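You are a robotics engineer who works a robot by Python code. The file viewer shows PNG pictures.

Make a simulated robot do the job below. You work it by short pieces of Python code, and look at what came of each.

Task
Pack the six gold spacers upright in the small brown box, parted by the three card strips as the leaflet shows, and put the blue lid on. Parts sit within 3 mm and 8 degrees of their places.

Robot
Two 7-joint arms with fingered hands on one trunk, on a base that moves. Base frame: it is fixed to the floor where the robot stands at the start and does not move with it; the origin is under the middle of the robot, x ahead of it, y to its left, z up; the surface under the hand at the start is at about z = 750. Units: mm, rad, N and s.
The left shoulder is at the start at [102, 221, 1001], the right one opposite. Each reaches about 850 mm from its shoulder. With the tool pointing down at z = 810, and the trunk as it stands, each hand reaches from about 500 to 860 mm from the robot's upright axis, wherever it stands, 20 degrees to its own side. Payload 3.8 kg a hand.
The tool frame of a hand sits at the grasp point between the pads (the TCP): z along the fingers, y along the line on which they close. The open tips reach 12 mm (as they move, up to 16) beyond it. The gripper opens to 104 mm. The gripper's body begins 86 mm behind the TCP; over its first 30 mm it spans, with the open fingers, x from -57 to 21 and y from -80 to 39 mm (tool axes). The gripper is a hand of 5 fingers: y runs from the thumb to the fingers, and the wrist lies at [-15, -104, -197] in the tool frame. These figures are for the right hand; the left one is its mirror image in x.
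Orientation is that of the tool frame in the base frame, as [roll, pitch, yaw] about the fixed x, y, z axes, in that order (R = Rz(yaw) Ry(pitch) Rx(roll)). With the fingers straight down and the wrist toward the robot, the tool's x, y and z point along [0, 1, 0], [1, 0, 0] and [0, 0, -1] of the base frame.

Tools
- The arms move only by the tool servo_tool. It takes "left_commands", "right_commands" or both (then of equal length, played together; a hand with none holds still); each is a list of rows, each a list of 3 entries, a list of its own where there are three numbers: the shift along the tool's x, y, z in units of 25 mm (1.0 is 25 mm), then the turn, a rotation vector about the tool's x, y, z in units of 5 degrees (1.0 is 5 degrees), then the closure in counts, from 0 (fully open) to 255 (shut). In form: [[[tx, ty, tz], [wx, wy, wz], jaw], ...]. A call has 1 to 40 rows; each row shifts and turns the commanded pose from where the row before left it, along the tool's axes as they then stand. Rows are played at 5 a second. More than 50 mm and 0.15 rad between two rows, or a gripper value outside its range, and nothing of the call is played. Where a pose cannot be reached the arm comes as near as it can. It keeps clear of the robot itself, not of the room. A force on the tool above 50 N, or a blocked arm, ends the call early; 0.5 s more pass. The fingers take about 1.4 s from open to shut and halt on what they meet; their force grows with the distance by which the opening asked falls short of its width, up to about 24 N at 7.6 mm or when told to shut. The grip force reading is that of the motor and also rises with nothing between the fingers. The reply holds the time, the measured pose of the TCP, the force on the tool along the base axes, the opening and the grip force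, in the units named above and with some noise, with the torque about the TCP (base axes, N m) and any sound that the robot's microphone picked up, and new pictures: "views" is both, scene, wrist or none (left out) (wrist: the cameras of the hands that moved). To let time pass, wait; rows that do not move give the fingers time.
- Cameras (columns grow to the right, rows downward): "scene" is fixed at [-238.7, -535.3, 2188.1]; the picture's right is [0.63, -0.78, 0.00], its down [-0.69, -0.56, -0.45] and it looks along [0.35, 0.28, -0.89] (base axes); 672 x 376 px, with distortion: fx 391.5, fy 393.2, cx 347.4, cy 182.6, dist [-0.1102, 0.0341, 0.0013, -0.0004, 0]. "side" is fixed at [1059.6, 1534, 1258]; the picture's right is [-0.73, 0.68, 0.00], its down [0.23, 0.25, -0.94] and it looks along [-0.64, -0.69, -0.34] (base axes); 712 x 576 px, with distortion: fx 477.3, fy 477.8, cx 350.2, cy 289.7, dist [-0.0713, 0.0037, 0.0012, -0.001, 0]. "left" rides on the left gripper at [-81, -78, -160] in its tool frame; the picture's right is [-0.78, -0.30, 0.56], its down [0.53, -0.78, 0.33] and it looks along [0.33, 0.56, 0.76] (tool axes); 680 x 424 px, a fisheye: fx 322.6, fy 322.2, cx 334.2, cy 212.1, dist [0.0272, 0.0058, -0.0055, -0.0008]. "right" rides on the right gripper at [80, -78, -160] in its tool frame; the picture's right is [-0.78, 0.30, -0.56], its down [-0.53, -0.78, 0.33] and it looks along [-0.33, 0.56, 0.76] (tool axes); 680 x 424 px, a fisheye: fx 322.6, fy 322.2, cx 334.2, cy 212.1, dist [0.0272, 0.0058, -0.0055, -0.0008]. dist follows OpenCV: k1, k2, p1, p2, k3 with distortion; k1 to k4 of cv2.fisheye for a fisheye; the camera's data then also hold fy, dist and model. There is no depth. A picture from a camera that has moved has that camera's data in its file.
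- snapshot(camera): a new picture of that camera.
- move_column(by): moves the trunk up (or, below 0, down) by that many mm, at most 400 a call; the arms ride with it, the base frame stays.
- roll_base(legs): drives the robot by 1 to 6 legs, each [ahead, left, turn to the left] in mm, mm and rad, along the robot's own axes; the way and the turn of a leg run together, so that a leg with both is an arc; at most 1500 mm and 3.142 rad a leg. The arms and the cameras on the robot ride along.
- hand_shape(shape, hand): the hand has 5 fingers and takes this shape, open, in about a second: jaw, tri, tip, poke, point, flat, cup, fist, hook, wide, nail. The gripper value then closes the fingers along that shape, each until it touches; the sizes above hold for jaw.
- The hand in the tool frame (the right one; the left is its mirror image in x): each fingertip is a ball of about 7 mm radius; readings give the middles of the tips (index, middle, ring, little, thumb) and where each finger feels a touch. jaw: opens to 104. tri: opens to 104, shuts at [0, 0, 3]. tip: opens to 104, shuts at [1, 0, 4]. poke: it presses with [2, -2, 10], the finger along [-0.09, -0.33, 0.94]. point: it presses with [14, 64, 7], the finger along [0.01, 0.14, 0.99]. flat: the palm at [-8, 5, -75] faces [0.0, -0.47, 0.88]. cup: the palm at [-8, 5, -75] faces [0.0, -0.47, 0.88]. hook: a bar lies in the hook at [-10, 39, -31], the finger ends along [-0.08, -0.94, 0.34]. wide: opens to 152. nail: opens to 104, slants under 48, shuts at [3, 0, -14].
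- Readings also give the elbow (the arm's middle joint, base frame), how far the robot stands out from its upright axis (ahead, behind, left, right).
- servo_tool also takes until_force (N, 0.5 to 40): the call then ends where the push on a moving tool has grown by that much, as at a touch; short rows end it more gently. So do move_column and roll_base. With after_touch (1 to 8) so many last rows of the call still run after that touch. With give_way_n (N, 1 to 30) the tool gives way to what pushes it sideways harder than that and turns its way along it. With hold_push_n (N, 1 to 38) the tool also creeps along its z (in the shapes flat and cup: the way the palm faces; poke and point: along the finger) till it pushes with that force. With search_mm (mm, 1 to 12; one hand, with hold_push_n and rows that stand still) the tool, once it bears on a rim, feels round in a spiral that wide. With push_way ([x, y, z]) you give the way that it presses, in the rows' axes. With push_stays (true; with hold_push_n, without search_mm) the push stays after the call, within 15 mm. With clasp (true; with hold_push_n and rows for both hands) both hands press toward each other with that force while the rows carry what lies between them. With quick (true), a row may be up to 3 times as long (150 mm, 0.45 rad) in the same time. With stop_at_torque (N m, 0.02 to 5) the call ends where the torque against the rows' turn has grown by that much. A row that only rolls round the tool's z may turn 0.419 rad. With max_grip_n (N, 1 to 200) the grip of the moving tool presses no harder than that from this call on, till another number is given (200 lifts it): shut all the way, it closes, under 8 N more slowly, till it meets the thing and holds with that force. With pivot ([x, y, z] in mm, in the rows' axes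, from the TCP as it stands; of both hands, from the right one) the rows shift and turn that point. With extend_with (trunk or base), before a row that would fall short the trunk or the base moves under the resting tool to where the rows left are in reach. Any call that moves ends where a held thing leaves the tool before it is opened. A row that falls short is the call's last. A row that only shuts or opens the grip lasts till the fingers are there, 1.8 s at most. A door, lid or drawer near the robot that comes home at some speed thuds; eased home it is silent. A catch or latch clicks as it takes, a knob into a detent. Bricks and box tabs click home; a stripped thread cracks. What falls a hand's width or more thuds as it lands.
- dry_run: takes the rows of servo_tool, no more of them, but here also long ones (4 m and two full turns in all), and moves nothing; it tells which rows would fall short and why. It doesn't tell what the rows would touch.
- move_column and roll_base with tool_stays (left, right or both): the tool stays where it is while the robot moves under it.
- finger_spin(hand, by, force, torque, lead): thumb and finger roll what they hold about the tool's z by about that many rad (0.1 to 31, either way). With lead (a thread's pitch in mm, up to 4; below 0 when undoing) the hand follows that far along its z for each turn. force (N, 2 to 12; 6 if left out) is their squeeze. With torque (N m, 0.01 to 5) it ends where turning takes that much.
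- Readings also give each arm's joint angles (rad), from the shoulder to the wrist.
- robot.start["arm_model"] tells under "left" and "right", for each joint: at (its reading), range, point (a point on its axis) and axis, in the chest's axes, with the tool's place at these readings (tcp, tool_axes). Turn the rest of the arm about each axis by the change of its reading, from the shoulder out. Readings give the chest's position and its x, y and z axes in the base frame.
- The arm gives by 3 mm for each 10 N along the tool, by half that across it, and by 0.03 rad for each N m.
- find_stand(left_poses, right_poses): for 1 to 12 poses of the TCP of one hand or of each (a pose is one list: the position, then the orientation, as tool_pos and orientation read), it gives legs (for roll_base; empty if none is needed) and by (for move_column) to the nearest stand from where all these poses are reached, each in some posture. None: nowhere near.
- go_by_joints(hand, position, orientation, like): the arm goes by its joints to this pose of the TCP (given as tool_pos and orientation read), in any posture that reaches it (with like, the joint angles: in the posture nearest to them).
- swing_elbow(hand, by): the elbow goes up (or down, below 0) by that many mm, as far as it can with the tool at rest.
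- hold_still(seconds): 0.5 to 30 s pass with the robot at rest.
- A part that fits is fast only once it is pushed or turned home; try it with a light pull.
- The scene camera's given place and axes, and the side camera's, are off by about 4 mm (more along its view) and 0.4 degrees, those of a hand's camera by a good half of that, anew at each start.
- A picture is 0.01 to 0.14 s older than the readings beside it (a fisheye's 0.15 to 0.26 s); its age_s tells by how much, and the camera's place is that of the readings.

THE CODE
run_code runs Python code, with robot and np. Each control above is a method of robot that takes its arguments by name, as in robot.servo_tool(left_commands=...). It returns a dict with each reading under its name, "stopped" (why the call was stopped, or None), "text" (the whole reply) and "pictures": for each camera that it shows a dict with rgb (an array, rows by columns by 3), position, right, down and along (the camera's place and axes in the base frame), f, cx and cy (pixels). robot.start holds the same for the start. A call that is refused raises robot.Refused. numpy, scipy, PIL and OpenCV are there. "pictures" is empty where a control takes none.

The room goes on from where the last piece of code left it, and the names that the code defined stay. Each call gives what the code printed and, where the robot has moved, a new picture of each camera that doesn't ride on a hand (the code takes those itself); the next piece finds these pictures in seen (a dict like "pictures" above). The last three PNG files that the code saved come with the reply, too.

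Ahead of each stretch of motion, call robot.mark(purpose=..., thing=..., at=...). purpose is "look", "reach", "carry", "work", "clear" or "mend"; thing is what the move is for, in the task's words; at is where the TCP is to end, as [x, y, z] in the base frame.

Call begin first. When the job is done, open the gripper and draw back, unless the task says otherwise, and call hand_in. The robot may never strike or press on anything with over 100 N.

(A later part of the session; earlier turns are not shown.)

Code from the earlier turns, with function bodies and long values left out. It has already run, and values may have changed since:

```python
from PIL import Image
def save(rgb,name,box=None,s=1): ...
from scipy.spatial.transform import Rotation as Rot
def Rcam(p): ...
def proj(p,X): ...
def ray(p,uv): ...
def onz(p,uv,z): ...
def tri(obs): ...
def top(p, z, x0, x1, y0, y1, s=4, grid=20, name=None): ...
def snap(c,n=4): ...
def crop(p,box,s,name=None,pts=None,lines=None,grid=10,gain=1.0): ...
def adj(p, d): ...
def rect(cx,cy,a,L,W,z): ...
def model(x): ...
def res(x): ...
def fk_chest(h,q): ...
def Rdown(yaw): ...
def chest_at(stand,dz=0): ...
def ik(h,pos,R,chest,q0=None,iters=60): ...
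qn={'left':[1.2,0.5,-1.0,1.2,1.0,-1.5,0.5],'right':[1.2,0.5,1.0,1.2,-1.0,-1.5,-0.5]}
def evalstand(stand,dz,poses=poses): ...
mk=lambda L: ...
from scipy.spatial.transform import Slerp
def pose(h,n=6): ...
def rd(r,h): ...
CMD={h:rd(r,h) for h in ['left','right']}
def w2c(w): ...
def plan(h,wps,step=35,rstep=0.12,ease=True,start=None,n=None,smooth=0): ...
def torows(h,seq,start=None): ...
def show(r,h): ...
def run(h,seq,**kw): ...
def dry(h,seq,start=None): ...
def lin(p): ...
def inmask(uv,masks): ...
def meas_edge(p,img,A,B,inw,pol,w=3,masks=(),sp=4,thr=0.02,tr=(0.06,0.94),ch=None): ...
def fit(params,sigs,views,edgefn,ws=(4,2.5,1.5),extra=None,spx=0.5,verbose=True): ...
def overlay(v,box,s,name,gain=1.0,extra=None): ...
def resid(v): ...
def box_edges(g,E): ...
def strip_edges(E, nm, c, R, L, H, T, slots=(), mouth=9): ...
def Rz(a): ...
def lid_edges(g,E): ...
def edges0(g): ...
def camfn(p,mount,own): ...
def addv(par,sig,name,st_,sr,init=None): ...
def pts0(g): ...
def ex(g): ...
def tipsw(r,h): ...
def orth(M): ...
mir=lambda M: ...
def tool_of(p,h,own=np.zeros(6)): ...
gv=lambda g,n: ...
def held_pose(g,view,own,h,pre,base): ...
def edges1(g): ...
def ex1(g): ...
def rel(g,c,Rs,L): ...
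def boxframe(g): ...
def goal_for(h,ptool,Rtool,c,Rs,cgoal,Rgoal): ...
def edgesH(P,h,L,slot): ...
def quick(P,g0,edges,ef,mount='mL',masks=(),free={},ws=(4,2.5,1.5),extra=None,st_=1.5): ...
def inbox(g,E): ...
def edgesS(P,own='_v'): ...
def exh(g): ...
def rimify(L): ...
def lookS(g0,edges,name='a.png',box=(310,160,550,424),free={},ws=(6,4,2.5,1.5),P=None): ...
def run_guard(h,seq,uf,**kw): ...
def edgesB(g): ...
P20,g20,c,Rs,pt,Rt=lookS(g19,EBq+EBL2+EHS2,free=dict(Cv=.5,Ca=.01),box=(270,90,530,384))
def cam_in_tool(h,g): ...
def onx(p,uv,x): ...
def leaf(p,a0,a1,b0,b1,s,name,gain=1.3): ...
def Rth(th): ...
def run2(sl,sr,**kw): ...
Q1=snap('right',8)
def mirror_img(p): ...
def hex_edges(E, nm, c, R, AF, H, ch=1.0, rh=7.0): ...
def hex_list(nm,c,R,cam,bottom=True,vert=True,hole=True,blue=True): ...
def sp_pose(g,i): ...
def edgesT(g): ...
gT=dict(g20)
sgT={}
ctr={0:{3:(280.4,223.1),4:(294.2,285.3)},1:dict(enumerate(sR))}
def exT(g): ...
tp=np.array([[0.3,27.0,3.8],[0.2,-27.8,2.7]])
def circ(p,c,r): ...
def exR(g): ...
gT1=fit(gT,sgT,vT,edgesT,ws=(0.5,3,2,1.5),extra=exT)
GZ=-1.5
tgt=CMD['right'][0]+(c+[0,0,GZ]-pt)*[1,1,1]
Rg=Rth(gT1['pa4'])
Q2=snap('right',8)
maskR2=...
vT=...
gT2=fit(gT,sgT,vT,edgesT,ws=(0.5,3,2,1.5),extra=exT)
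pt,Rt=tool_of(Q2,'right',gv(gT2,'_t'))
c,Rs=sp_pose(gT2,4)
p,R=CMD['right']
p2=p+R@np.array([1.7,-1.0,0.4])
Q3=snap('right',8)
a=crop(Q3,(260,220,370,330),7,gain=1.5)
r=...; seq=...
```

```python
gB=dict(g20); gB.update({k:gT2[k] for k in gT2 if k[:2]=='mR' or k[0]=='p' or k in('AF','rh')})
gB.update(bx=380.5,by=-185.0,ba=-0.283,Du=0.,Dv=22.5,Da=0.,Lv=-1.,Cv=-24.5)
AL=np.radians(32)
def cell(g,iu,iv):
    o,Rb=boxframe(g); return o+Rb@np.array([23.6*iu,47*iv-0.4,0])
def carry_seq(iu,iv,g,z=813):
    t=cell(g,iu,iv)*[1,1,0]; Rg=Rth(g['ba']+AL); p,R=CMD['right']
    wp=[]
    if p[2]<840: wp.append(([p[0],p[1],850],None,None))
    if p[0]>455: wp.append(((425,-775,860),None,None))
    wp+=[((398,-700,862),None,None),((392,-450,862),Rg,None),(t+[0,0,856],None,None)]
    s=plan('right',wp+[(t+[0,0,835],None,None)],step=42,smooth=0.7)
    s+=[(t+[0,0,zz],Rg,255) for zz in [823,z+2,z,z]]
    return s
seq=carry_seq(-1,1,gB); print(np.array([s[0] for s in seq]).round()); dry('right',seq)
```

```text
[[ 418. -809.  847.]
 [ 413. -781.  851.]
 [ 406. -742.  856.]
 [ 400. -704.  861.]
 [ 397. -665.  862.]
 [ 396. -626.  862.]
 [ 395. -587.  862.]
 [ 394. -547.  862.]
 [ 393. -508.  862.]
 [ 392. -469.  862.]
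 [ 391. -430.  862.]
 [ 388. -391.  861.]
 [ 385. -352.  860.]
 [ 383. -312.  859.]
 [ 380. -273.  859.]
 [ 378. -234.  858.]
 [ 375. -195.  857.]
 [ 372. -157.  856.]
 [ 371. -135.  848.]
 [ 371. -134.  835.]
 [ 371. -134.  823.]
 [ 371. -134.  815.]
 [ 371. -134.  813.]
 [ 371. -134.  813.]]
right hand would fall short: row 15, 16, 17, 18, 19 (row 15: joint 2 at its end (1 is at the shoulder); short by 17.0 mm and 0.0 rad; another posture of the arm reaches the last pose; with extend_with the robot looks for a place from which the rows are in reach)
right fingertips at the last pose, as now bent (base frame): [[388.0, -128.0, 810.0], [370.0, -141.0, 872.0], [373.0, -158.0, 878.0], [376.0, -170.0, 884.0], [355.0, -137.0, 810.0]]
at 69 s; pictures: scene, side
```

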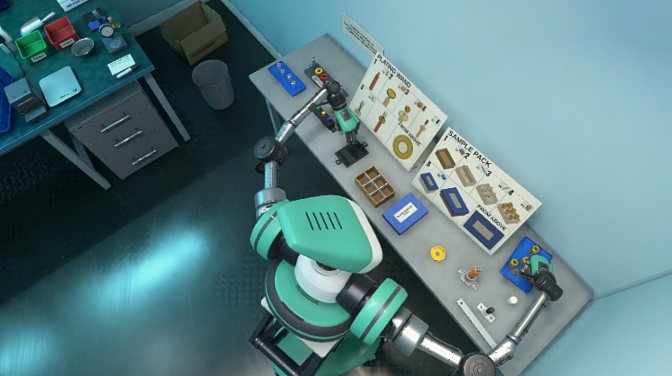

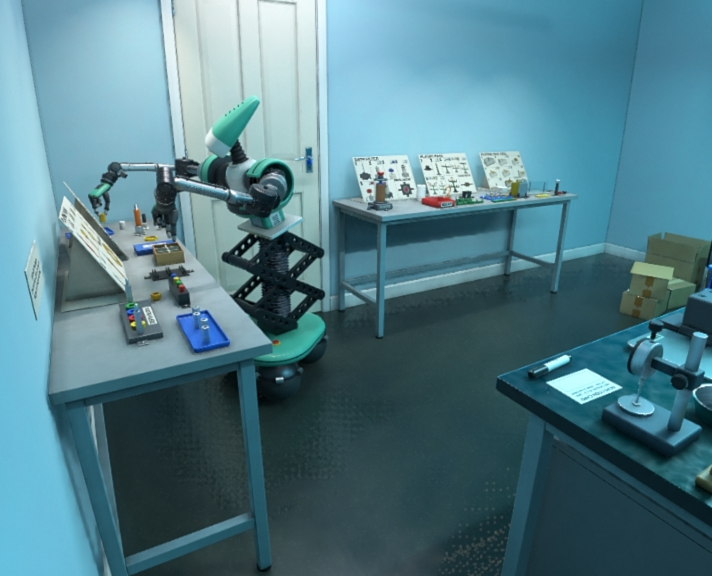

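```python
def carry_seq(iu,iv,g,z=813,step=42,step2=25,zc=862,dy=0.):
    t=cell(g,iu,iv)*[1,1,0]; Rg=Rth(g['ba']+AL); p,R=CMD['right']
    wp=[]
    if p[2]<840: wp.append(([p[0],p[1],850],None,None))
    if p[0]>455: wp.append(((425,-775,860),None,None))
    wp+=[((398,-700,862),None,None),((392,-380,zc),Rz(dy)@Rg,None)]
    s=plan('right',wp,step=step,smooth=0.7,ease=False)
    s+=plan('right',[(t+[0,0,852],Rg,None),(t+[0,0,835],None,None)],step=step2,smooth=0.7,ease=False,start=s[-1][:2])
    s+=[(t+[0,0,zz],Rg,255) for zz in [823,z+2,z,z]]
    return s
for kw in [dict(step2=30),dict(step2=22),dict(step2=16),dict(step=32,step2=32),dict(step2=30,dy=0.4),dict(step2=30,zc=900)]:
    s=carry_seq(-1,1,gB,**kw); print(kw,len(s)); print(robot.dry_run(right_commands=torows('right',s))['text'].split('\n')[0][:200])
ch=(np.array(r['chest position']),np.array(r['chest axes']))
for pos in [(392,-450,862),(385,-300,860),(371,-134,850),(371,-134,807)]:
    for q0 in [r['right_joint angles'],qn['right']]:
        q,err,m,el=ik('right',pos,Rth(gB['ba']+AL),ch,q0); print(pos,q.round(2),round(err,1),m.min().round(2),el.round())
```

```text
{'step2': 30} 24
right hand would fall short: row 15, 16, 17, 18, 19, 20 (row 15: joint 2 at its end (1 is at the shoulder); short by 28.0 mm and 0.0 rad; another posture of the arm reaches the last pose; with extend_
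{'step2': 22} 28
right hand would fall short: row 16, 17, 18, 19, 20, 21, 22, 23, 24 (row 16: joint 2 at its end (1 is at the shoulder); short by 14.0 mm and 0.0 rad; another posture of the arm reaches the last pose; 
{'step2': 16} 32
right hand would fall short: row 17, 18, 19, 20, 21, 22, 23, 24, 25, 26, 27, 29 (row 17: joint 2 at its end (1 is at the shoulder); short by 5.0 mm and 0.0 rad; another posture of the arm reaches the 
{'step': 32, 'step2': 32} 27
right hand would fall short: row 18, 19, 20, 21, 22, 23 (row 18: joint 2 at its end (1 is at the shoulder); short by 30.0 mm and 0.0 rad; another posture of the arm reaches the last pose; with extend_
{'step2': 30, 'dy': 0.4} 24
right hand would fall short: row 15, 16, 17, 18, 19, 20 (row 15: joint 1, 2 at its end (1 is at the shoulder); short by 10.0 mm and 0.017 rad; another posture of the arm reaches the last pose; with ex
{'step2': 30, 'zc': 900} 24
right hand would fall short: row 15, 16, 17, 18, 19, 20 (row 15: joint 2 at its end (1 is at the shoulder); short by 29.0 mm and 0.0 rad; another posture of the arm reaches the last pose; with extend_
(392, -450, 862) [-0.4   2.17  0.83  2.19  1.39 -0.89  0.97] 0.0 0.32 [  98. -747. 1128.]
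(392, -450, 862) [ 1.68  1.08 -1.16  2.19  1.14 -1.36  0.81] 0.0 0.32 [ 123. -762.  982.]
(385, -300, 860) [-0.72  2.57  1.21  2.05  1.29 -1.09  1.32] 8.8 0.0 [ 193. -654. 1126.]
(385, -300, 860) [ 1.95  0.61 -1.47  2.05  1.08 -1.41  1.19] 0.0 0.46 [ 217. -663. 1023.]
(371, -134, 850) [-0.99  2.57  1.47  1.86  1.14 -1.36  1.53] 343.5 0.0 [ 216. -653. 1068.]
(371, -134, 850) [ 2.03  0.06 -1.57  1.65  1.07 -1.42  1.37] 0.0 0.46 [ 253. -505. 1044.]
(371, -134, 807) [-1.11  2.57  1.45  1.87  1.01 -1.38  1.56] 352.3 0.0 [ 221. -653. 1037.]
(371, -134, 807) [ 1.9   0.06 -1.58  1.66  0.95 -1.42  1.38] 0.0 0.46 [ 256. -506. 1008.]
at 69 s; pictures: scene, side
```

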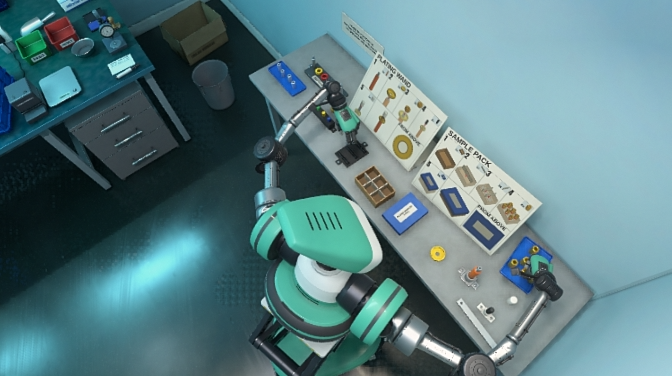

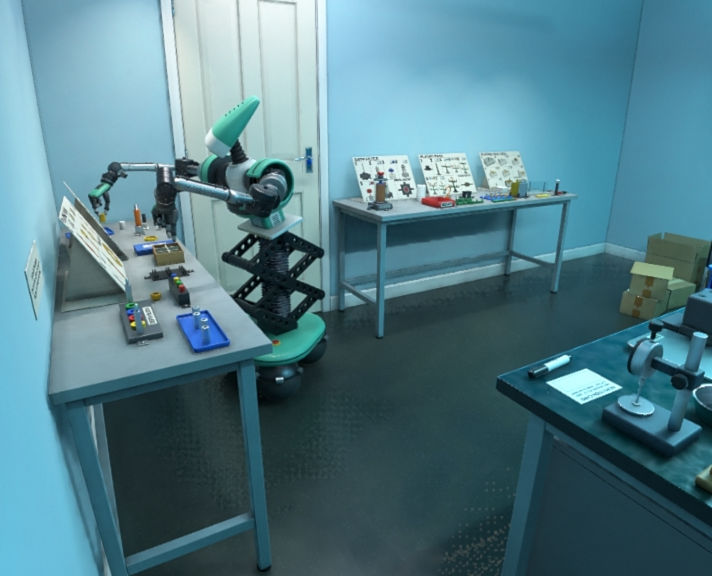

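```python
def track(h,q,seq,ch,start,sub=4):
    cp,cax=ch; q=np.array(q,float); out=[]; pp,Rp=start
    for p2,R2,j in seq:
        sl=Slerp([0,1],Rot.from_matrix([Rp,R2]))
        for k in range(1,sub+1):
            pt_=cax@(pp+(p2-pp)*k/sub-cp); Rt_=cax@sl(k/sub).as_matrix()
            for it in range(3):
                p,Rc,pts,axs=fk_chest(h,q)
                e=np.r_[(pt_-p)/300,Rot.from_matrix(Rt_@Rc.T).as_rotvec()]
                J=np.r_[np.cross(axs,p-pts).T/300,axs.T]
                q=q+J.T@np.linalg.solve(J@J.T+1e-4*np.eye(6),e)
        pp,Rp=p2,R2; out.append((q.copy(),cp+fk_chest(h,q)[2][3]@cax))
    return out
def swing(h,q,dz,ch):
    cp,cax=ch; q=np.array(q,float); p0,R0,pts,_=fk_chest(h,q); z0=(cp+pts[3]@cax)[2]
    for it in range(400):
        p,Rc,pts,axs=fk_chest(h,q); z=(cp+pts[3]@cax)[2]
        if abs(z-z0-dz)<2: break
        J=np.r_[np.cross(axs,p-pts).T/300,axs.T]; n=np.linalg.svd(J)[2][-1]
        z2=(cp+fk_chest(h,q+0.01*n)[2][3]@cax)[2]
        q=q+0.015*n*np.sign((z2-z)*(z0+dz-z))+np.linalg.pinv(J)@np.r_[(p0-p)/300,Rot.from_matrix(R0@Rc.T).as_rotvec()]
    return q
seq=carry_seq(-1,1,gB,step2=35)
for dz in [0,-60,-100,-140]:
    q=swing('right',r['right_joint angles'],dz,ch); o_=track('right',q,seq,ch,CMD['right'])
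    print(dz,q.round(2))
    for k in range(0,len(seq),4): print('   ',seq[k][0].round(),o_[k][0].round(2),o_[k][1].round())
```

```text
0 [-0.25  1.61  0.65  1.48  1.82 -1.03 -0.38]
    [ 413. -783.  850.] [-0.22  1.56  0.67  1.63  1.71 -1.07 -0.23] [ -10. -810. 1006.]
    [ 397. -623.  862.] [-0.23  1.66  0.68  2.06  1.5  -1.03  0.33] [   4. -807. 1030.]
    [ 394. -461.  862.] [-0.36  2.15  0.78  2.19  1.41 -0.87  0.95] [  91. -751. 1129.]
    [ 386. -314.  859.] [-0.49  2.63  0.98  2.07  1.4  -0.89  1.35] [ 169. -639. 1175.]
    [ 375. -183.  854.] [-0.59  3.04  1.12  1.8   1.47 -0.96  1.5 ] [ 203. -521. 1174.]
    [ 371. -134.  815.] [-0.67  3.22  1.1   1.66  1.42 -0.95  1.58] [ 213. -469. 1151.]
-60 [-2.49  1.77  3.12  1.47  1.56 -1.24 -0.35]
    [ 413. -783.  850.] [-2.68  1.73  3.26  1.63  1.56 -1.2  -0.22] [  -3. -807.  968.]
    [ 397. -623.  862.] [-2.37  1.79  2.95  2.06  1.33 -1.28  0.29] [  19. -801.  955.]
    [ 394. -461.  862.] [-1.97  2.27  2.56  2.19  0.96 -1.62  0.63] [ 129. -731.  891.]
    [ 386. -314.  859.] [-1.78  2.7   2.26  2.07  0.72 -1.78  0.86] [ 207. -624.  882.]
    [ 375. -183.  854.] [-1.67  3.07  2.08  1.8   0.58 -1.8   1.  ] [ 235. -513.  897.]
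    [ 371. -134.  815.] [-1.7   3.18  1.98  1.66  0.51 -1.72  1.06] [ 229. -479.  889.]
-100 [-2.46  1.94  3.26  1.47  1.38 -1.39 -0.37]
    [ 413. -783.  850.] [-2.56  1.94  3.32  1.63  1.36 -1.39 -0.24] [  16. -792.  915.]
    [ 397. -623.  862.] [-2.43  1.98  3.1   2.06  1.22 -1.44  0.24] [  33. -786.  909.]
    [ 394. -461.  862.] [-2.03  2.34  2.63  2.19  0.91 -1.68  0.59] [ 131. -719.  874.]
    [ 386. -314.  859.] [-1.83  2.73  2.31  2.07  0.67 -1.82  0.82] [ 204. -614.  869.]
    [ 375. -183.  854.] [-1.72  3.1   2.11  1.8   0.53 -1.83  0.96] [ 230. -506.  886.]
    [ 371. -134.  815.] [-1.74  3.21  2.01  1.66  0.45 -1.74  1.02] [ 224. -473.  879.]
-140 [-2.38  2.15  3.39  1.47  1.15 -1.57 -0.42]
    [ 413. -783.  850.] [-2.44  2.17  3.42  1.63  1.14 -1.59 -0.31] [  46. -763.  868.]
    [ 397. -623.  862.] [-2.42  2.27  3.23  2.06  1.04 -1.67  0.13] [  61. -744.  847.]
    [ 394. -461.  862.] [-2.13  2.5   2.77  2.19  0.79 -1.8   0.48] [ 135. -685.  837.]
    [ 386. -314.  859.] [-1.94  2.83  2.41  2.07  0.55 -1.89  0.71] [ 196. -588.  842.]
    [ 375. -183.  854.] [-1.82  3.16  2.2   1.8   0.4  -1.88  0.86] [ 217. -488.  862.]
    [ 371. -134.  815.] [-1.84  3.26  2.1   1.66  0.33 -1.78  0.92] [ 209. -459.  857.]
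at 69 s; pictures: none, as the robot has not moved
```

```python
t=cell(gB,-1,1)*[1,1,0]; Rg=Rth(gB['ba']+AL); q_now=r['right_joint angles']
def mk(w1,dy1,w2,dy2):
    s=plan('right',[(w1,Rz(dy1)@Rg,None),(w2,Rz(dy2)@Rg,None),(t+[0,0,856],Rg,None),(t+[0,0,835],None,None)],step=42,smooth=0.7)
    return s+[(t+[0,0,zz],Rg,255) for zz in [823,815,813,813]]
for w1,dy1,w2,dy2 in [((398,-740,862),0,(392,-450,862),0),((398,-740,862),.4,(392,-450,862),.4),((398,-740,862),-.4,(392,-450,862),-.4),((398,-740,840),0,(380,-560,812),0),((385,-740,830),0,(350,-580,815),0),((360,-760,945),0,(300,-600,945),0),((360,-760,945),0,(260,-600,945),0),((398,-720,862),0,(320,-560,830),0),((398,-720,862),0,(320,-560,830),-.4),((398,-720,862),0,(320,-560,830),.4)]:
    s=mk(w1,dy1,w2,dy2); o_=track('right',q_now,s,ch,CMD['right'],sub=2); q2=np.array([a[0][1] for a in o_])
    print(w1,dy1,w2,dy2,'q2',q2[:12].round(2),'end',o_[-1][0][:3].round(2))
    print('     ',robot.dry_run(right_commands=torows('right',s))['text'].split('\n')[0][:150])
```

```text
(398, -740, 862) 0 (392, -450, 862) 0 q2 [1.59 1.54 1.51 1.52 1.57 1.64 1.74 1.86 1.99 2.12 2.25 2.38] end [-0.67  3.23  1.09]
      right hand would fall short: row 15, 16, 17, 18, 19 (row 15: joint 2 at its end (1 is at the shoulder); short by 17.0 mm and 0.0 rad; another posture 
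(398, -740, 862) 0.4 (392, -450, 862) 0.4 q2 [1.61 1.61 1.6  1.61 1.62 1.63 1.67 1.74 1.83 1.94 2.06 2.19] end [-0.53  3.31  0.98]
      right hand would fall short: row 17, 18, 19, 20 (row 17: joint 2 at its end (1 is at the shoulder); short by 40.0 mm and 0.052 rad; another posture of
(398, -740, 862) -0.4 (392, -450, 862) -0.4 q2 [1.59 1.53 1.49 1.49 1.52 1.6  1.7  1.82 1.95 2.09 2.23 2.35] end [-0.73  3.2   1.14]
      right hand would fall short: row 16, 17, 18, 19, 20 (row 16: joint 2 at its end (1 is at the shoulder); short by 39.0 mm and 0.052 rad; another postur
(398, -740, 840) 0 (380, -560, 812) 0 q2 [1.59 1.53 1.49 1.48 1.52 1.58 1.67 1.8  1.94 2.09 2.23 2.36] end [-0.71  3.21  1.13]
      right hand would fall short: row 15, 16, 17, 18, 19 (row 15: joint 1, 2 at its end (1 is at the shoulder); short by 14.0 mm and 0.0 rad; another postu
(385, -740, 830) 0 (350, -580, 815) 0 q2 [1.58 1.5  1.42 1.39 1.39 1.43 1.5  1.64 1.83 2.01 2.17 2.33] end [-0.71  3.21  1.13]
      right hand would fall short: row 15, 16, 17, 18, 19 (row 15: joint 1, 2 at its end (1 is at the shoulder); short by 12.0 mm and 0.0 rad; another postu
(360, -760, 945) 0 (300, -600, 945) 0 q2 [1.58 1.53 1.47 1.44 1.41 1.39 1.38 1.4  1.48 1.61 1.77 1.95] end [-0.65  3.24  1.08]
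      right hand would fall short: row 17, 18, 19, 20, 21, 24 (row 17: joint 2 at its end (1 is at the shoulder); short by 17.0 mm and 0.0 rad; another post
(360, -760, 945) 0 (260, -600, 945) 0 q2 [1.58 1.52 1.47 1.44 1.38 1.33 1.29 1.28 1.32 1.45 1.64 1.84] end [-0.65  3.24  1.08]
      right hand would fall short: row 17, 18, 19, 20, 21, 23 (row 17: joint 2 at its end (1 is at the shoulder); short by 12.0 mm and 0.0 rad; another post
(398, -720, 862) 0 (320, -560, 830) 0 q2 [1.59 1.55 1.51 1.48 1.43 1.41 1.41 1.48 1.68 1.9  2.11 2.28] end [-0.71  3.21  1.12]
      right hand would fall short: row 15, 16, 17, 18, 19 (row 15: joint 1, 2 at its end (1 is at the shoulder); short by 8.0 mm and 0.0 rad; another postur
(398, -720, 862) 0 (320, -560, 830) -0.4 q2 [1.59 1.55 1.51 1.47 1.43 1.43 1.49 1.64 1.84 2.04 2.21 2.36] end [-0.74  3.19  1.15]
      right hand would fall short: row 15, 16, 17, 18, 19 (row 15: joint 1, 2 at its end (1 is at the shoulder); short by 22.0 mm and 0.017 rad; another pos
(398, -720, 862) 0 (320, -560, 830) 0.4 q2 [1.59 1.55 1.51 1.48 1.44 1.42 1.42 1.47 1.63 1.84 2.04 2.23] end [-0.66  3.23  1.09]
      right hand would fall short: row 16, 17, 18, 19 (row 16: joint 2 at its end (1 is at the shoulder); short by 39.0 mm and 0.035 rad; another posture of
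at 69 s; pictures: scene, side
```

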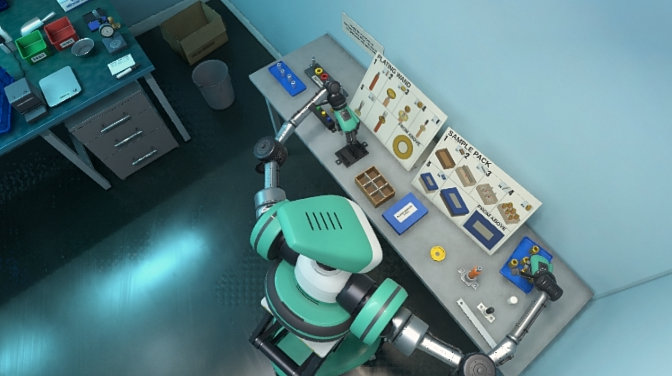

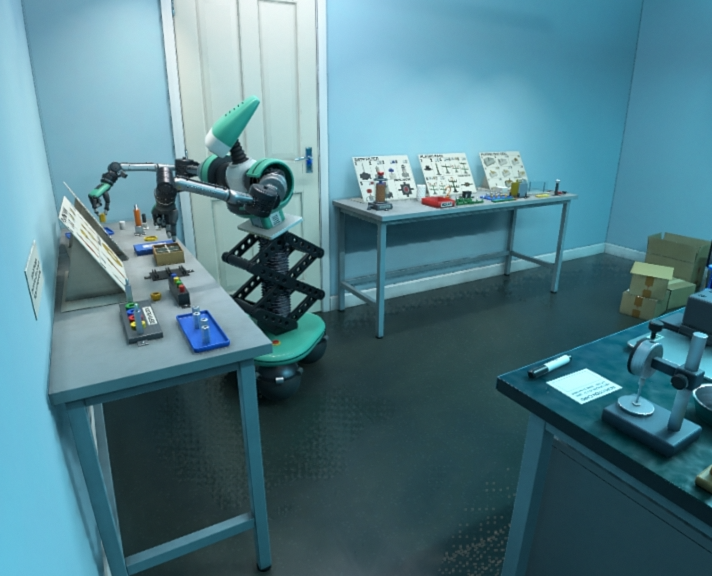

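```python
for w1 in [(398,-740,858),(390,-735,845)]:
    s1=plan('right',[(w1,Rg,None)],step=35); o1=track('right',q_now,s1,ch,CMD['right']); print(w1,o1[-1][0].round(2),o1[-1][1].round())
    for dz in [-40,-70,-100,-130]:
        q=swing('right',o1[-1][0],dz,ch)
        s2=plan('right',[((395,-600,862),Rg,None),(t+[0,0,856],Rg,None),(t+[0,0,813],None,None)],step=42,smooth=0.7,start=s1[-1][:2])
        o_=track('right',q,s2,ch,s1[-1][:2]); print(' ',dz,q.round(2))
        for k in list(range(1,len(s2),4))+[-1]: print('     ',s2[k][0].round(),o_[k][0].round(2),o_[k][1].round())
```

```text
(398, -740, 858) [-0.2   1.49  0.71  1.8   1.61 -1.13 -0.11] [ -20. -811.  991.]
  -40 [ 0.32  1.36  0.31  1.8   1.49 -1.26 -0.11]
      [ 397. -696.  859.] [ 0.34  1.41  0.23  1.91  1.48 -1.21  0.04] [  -9. -807.  966.]
      [ 392. -536.  861.] [-0.01  2.08  0.36  2.17  1.56 -0.73  0.67] [  38. -768. 1138.]
      [ 383. -375.  859.] [-0.25  2.58  0.69  2.17  1.47 -0.68  1.27] [ 121. -659. 1208.]
      [ 375. -215.  857.] [-0.4   3.04  0.95  1.89  1.58 -0.78  1.5 ] [ 170. -525. 1213.]
      [ 371. -134.  813.] [-0.52  3.31  0.97  1.66  1.57 -0.79  1.6 ] [ 187. -445. 1180.]
      [ 371. -134.  813.] [-0.52  3.31  0.97  1.66  1.57 -0.79  1.6 ] [ 187. -445. 1180.]
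  -70 [ 0.44  1.24  0.27  1.8   1.4  -1.37 -0.12]
      [ 397. -696.  859.] [ 0.48  1.26  0.19  1.91  1.37 -1.35  0.02] [   4. -798.  927.]
      [ 392. -536.  861.] [ 0.97  1.05 -0.34  2.17  1.09 -1.52  0.46] [  77. -766.  899.]
      [ 383. -375.  859.] [ 1.25  0.6  -0.74  2.17  0.78 -1.76  0.76] [ 177. -668.  872.]
      [ 375. -215.  857.] [ 1.42  0.15 -1.01  1.89  0.58 -1.83  0.96] [ 230. -536.  886.]
      [ 371. -134.  813.] [ 1.42 -0.05 -1.15  1.66  0.48 -1.73  1.04] [ 226. -476.  883.]
      [ 371. -134.  813.] [ 1.42 -0.05 -1.15  1.66  0.48 -1.73  1.04] [ 226. -476.  883.]
  -100 [ 0.53  1.12  0.27  1.8   1.29 -1.48 -0.15]
      [ 397. -696.  859.] [ 0.56  1.11  0.21  1.91  1.26 -1.48 -0.02] [  19. -782.  891.]
      [ 392. -536.  861.] [ 0.92  0.96 -0.26  2.17  1.04 -1.6   0.42] [  83. -752.  876.]
      [ 383. -375.  859.] [ 1.2   0.56 -0.68  2.17  0.74 -1.8   0.72] [ 176. -657.  859.]
      [ 375. -215.  857.] [ 1.38  0.12 -0.97  1.89  0.53 -1.86  0.92] [ 225. -529.  875.]
      [ 371. -134.  813.] [ 1.38 -0.07 -1.11  1.66  0.43 -1.74  1.  ] [ 220. -471.  873.]
      [ 371. -134.  813.] [ 1.38 -0.07 -1.11  1.66  0.43 -1.74  1.  ] [ 220. -471.  873.]
  -130 [ 0.62  0.97  0.31  1.8   1.17 -1.61 -0.2 ]
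      [ 397. -696.  859.] [ 0.63  0.95  0.25  1.91  1.14 -1.62 -0.07] [  39. -759.  857.]
      [ 392. -536.  861.] [ 0.87  0.81 -0.16  2.17  0.94 -1.71  0.34] [  93. -727.  845.]
      [ 383. -375.  859.] [ 1.14  0.48 -0.61  2.17  0.66 -1.86  0.65] [ 173. -637.  839.]
      [ 375. -215.  857.] [ 1.31  0.07 -0.91  1.89  0.45 -1.89  0.85] [ 217. -516.  859.]
      [ 371. -134.  813.] [ 1.31 -0.11 -1.06  1.66  0.35 -1.77  0.94] [ 211. -462.  859.]
      [ 371. -134.  813.] [ 1.31 -0.11 -1.06  1.66  0.35 -1.77  0.94] [ 211. -462.  859.]
(390, -735, 845) [-0.21  1.44  0.72  1.85  1.57 -1.13 -0.09] [ -28. -810.  979.]
  -40 [ 0.2   1.32  0.41  1.85  1.46 -1.26 -0.1 ]
      [ 392. -691.  850.] [ 0.24  1.39  0.32  1.95  1.45 -1.2   0.05] [ -14. -807.  960.]
      [ 392. -533.  861.] [-0.03  2.07  0.38  2.18  1.55 -0.75  0.68] [  40. -769. 1136.]
      [ 383. -374.  859.] [-0.26  2.57  0.71  2.17  1.46 -0.7   1.27] [ 123. -660. 1205.]
      [ 375. -214.  857.] [-0.41  3.03  0.96  1.89  1.57 -0.79  1.5 ] [ 172. -527. 1211.]
      [ 371. -134.  813.] [-0.53  3.31  0.98  1.66  1.56 -0.8   1.6 ] [ 189. -446. 1178.]
      [ 371. -134.  813.] [-0.53  3.31  0.98  1.66  1.56 -0.8   1.6 ] [ 189. -446. 1178.]
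  -70 [ 0.36  1.2   0.34  1.85  1.36 -1.37 -0.12]
      [ 392. -691.  850.] [ 0.42  1.23  0.24  1.95  1.34 -1.35  0.02] [  -1. -796.  918.]
      [ 392. -533.  861.] [ 0.97  1.04 -0.35  2.18  1.09 -1.53  0.47] [  79. -765.  898.]
      [ 383. -374.  859.] [ 1.26  0.6  -0.74  2.17  0.78 -1.77  0.77] [ 178. -666.  872.]
      [ 375. -214.  857.] [ 1.42  0.14 -1.01  1.89  0.58 -1.83  0.96] [ 230. -536.  886.]
      [ 371. -134.  813.] [ 1.42 -0.05 -1.15  1.66  0.48 -1.73  1.04] [ 226. -476.  883.]
      [ 371. -134.  813.] [ 1.42 -0.05 -1.15  1.66  0.48 -1.73  1.04] [ 226. -476.  883.]
  -100 [ 0.46  1.07  0.34  1.85  1.26 -1.49 -0.15]
      [ 392. -691.  850.] [ 0.51  1.08  0.25  1.95  1.23 -1.49 -0.02] [  15. -779.  881.]
      [ 392. -533.  861.] [ 0.92  0.94 -0.26  2.18  1.02 -1.61  0.42] [  86. -749.  873.]
      [ 383. -374.  859.] [ 1.2   0.54 -0.68  2.17  0.73 -1.81  0.72] [ 176. -654.  857.]
      [ 375. -214.  857.] [ 1.37  0.11 -0.96  1.89  0.53 -1.86  0.91] [ 225. -527.  874.]
      [ 371. -134.  813.] [ 1.37 -0.08 -1.11  1.66  0.42 -1.75  0.99] [ 220. -470.  872.]
      [ 371. -134.  813.] [ 1.37 -0.08 -1.11  1.66  0.42 -1.75  0.99] [ 220. -470.  872.]
  -130 [ 0.55  0.93  0.35  1.85  1.15 -1.61 -0.2 ]
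      [ 392. -691.  850.] [ 0.59  0.92  0.28  1.95  1.12 -1.62 -0.07] [  34. -756.  849.]
      [ 392. -533.  861.] [ 0.87  0.8  -0.16  2.18  0.93 -1.72  0.34] [  95. -724.  843.]
      [ 383. -374.  859.] [ 1.13  0.47 -0.61  2.17  0.65 -1.87  0.65] [ 173. -634.  837.]
      [ 375. -214.  857.] [ 1.31  0.06 -0.91  1.89  0.44 -1.89  0.84] [ 216. -514.  858.]
      [ 371. -134.  813.] [ 1.31 -0.11 -1.05  1.66  0.34 -1.77  0.93] [ 210. -461.  858.]
      [ 371. -134.  813.] [ 1.31 -0.11 -1.05  1.66  0.34 -1.77  0.93] [ 210. -461.  858.]
at 69 s; pictures: none, as the robot has not moved
```

```python
s1=plan('right',[((398,-740,858),Rg,None)],step=35)
r=run('right',s1)
print(r['right_joint angles'])
if r['right_joint angles'][1]<1.54:
    r=robot.swing_elbow(hand='right',by=-85); show(r,'right'); print(r['text'][-300:])
s2=plan('right',[((396,-620,862),Rg,None),(t+[0,0,856],Rg,None),(t+[0,0,835],None,None)],step=42,smooth=0.7)+[(t+[0,0,zz],Rg,255) for zz in [823,815,813,813]]
dry('right',s2)
```

```text
right t 70.4 stopped None pos [ 396.6 -737.   859.2] ori [-3.141, 0.004, 1.846] err [-1.4  3.   1.2] F [0.5, 0.1, -0.4] T [-0.01, 0.05, 0.0] w 23.0 gf 8.3
  tips [[-0.1, 18.1, 2.8], [-7.7, -2.7, -59.2], [-25.0, -4.6, -65.2], [-37.1, -5.3, -70.7], [-0.6, -17.6, 2.2]] q [-0.171, 1.484, 0.7, 1.813, 1.597, -1.141, -0.093] elbow [-16.7, -809.8, 985.8] {'right_touch': [[0.7, 13.5, 3.5], None, None, None, [-0.2, -11.3, 2.4]]}
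[-0.171, 1.484, 0.7, 1.813, 1.597, -1.141, -0.093]
right t 71.9 stopped None pos [ 397.7 -739.7  858. ] ori [-3.14, 0.002, 1.846] err [-0.3  0.3  0. ] F [-0.8, -0.2, 0.0] T [0.0, 0.03, 0.01] w 23.0 gf 7.9
  tips [[-0.1, 18.1, 2.8], [-7.7, -2.7, -59.2], [-25.0, -4.6, -65.2], [-37.1, -5.3, -70.7], [-0.2, -15.3, 1.7]] q [0.461, 1.21, 0.283, 1.812, 1.368, -1.407, -0.12] elbow [2.7, -797.5, 910.2] {'right_touch': [[0.5, 12.8, 3.0], None, None, None, [0.1, -11.0, 2.8]]}
.12]
right_elbow: [2.7, -797.5, 910.2]
trunk travel left (down, up): [-102.0, 354.0]
robot x, y, heading: [-137.6, -296.2, -0.004]
stands out: [667.0, 362.0, 501.0, 563.0]
chest position: [-73.5, -297.8, 1015.1]
chest axes: [[0.9467, -0.0022, -0.322], [0.0023, 1.0, 0.0001], [0.322, -0.0008, 0.9467]]
every row is in reach
right fingertips at the last pose, as now bent (base frame): [[389.0, -128.0, 810.0], [370.0, -141.0, 872.0], [374.0, -158.0, 878.0], [376.0, -170.0, 884.0], [356.0, -137.0, 811.0]]
at 72 s; pictures: scene, side
```

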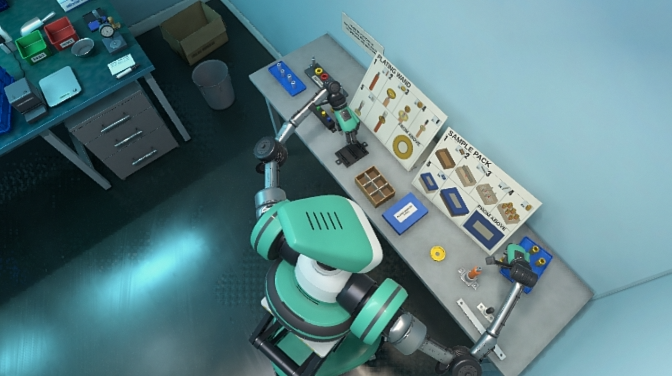

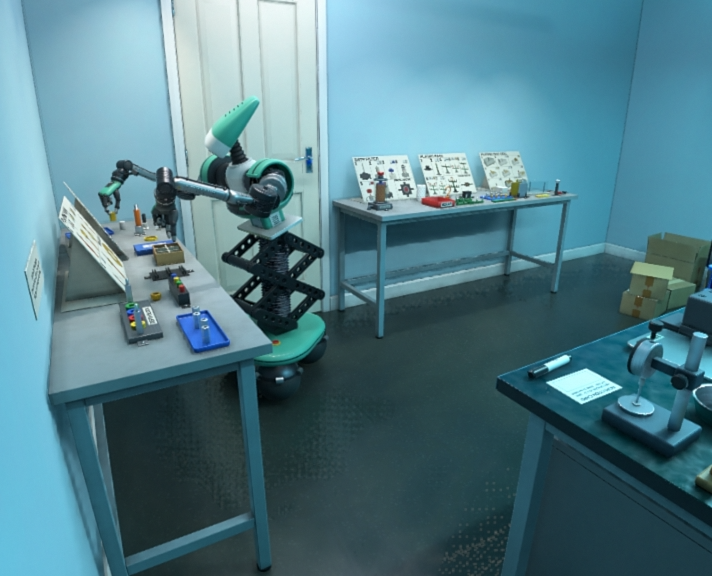

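```python
r=run('right',s2)
Q5=snap('right',8); L5=snap('left',8)
crop(Q5,(150,100,480,424),4.5,'a.png',gain=1.5); crop(L5,(260,40,420,220),7,'b.png')
```

```text
right t 76.8 stopped None pos [ 371.7 -133.8  812.5] ori [-3.141, -0.003, 1.846] err [ 0.8 -0.1 -0.5] F [0.3, 1.5, -2.3] T [-0.02, 0.02, -0.03] w 23.0 gf 8.4
  tips [[-0.1, 18.1, 2.8], [-7.7, -2.7, -59.2], [-25.0, -4.6, -65.2], [-37.1, -5.3, -70.7], [-1.7, -16.1, 1.5]] q [1.585, 0.005, -1.283, 1.66, 0.654, -1.644, 1.169] elbow [241.8, -491.5, 922.4] {'right_touch': [[-0.1, 12.9, 3.5], None, None, None, [-0.2, -10.7, 2.9]]}
at 77 s; pictures: scene, side, a.png, b.png
```

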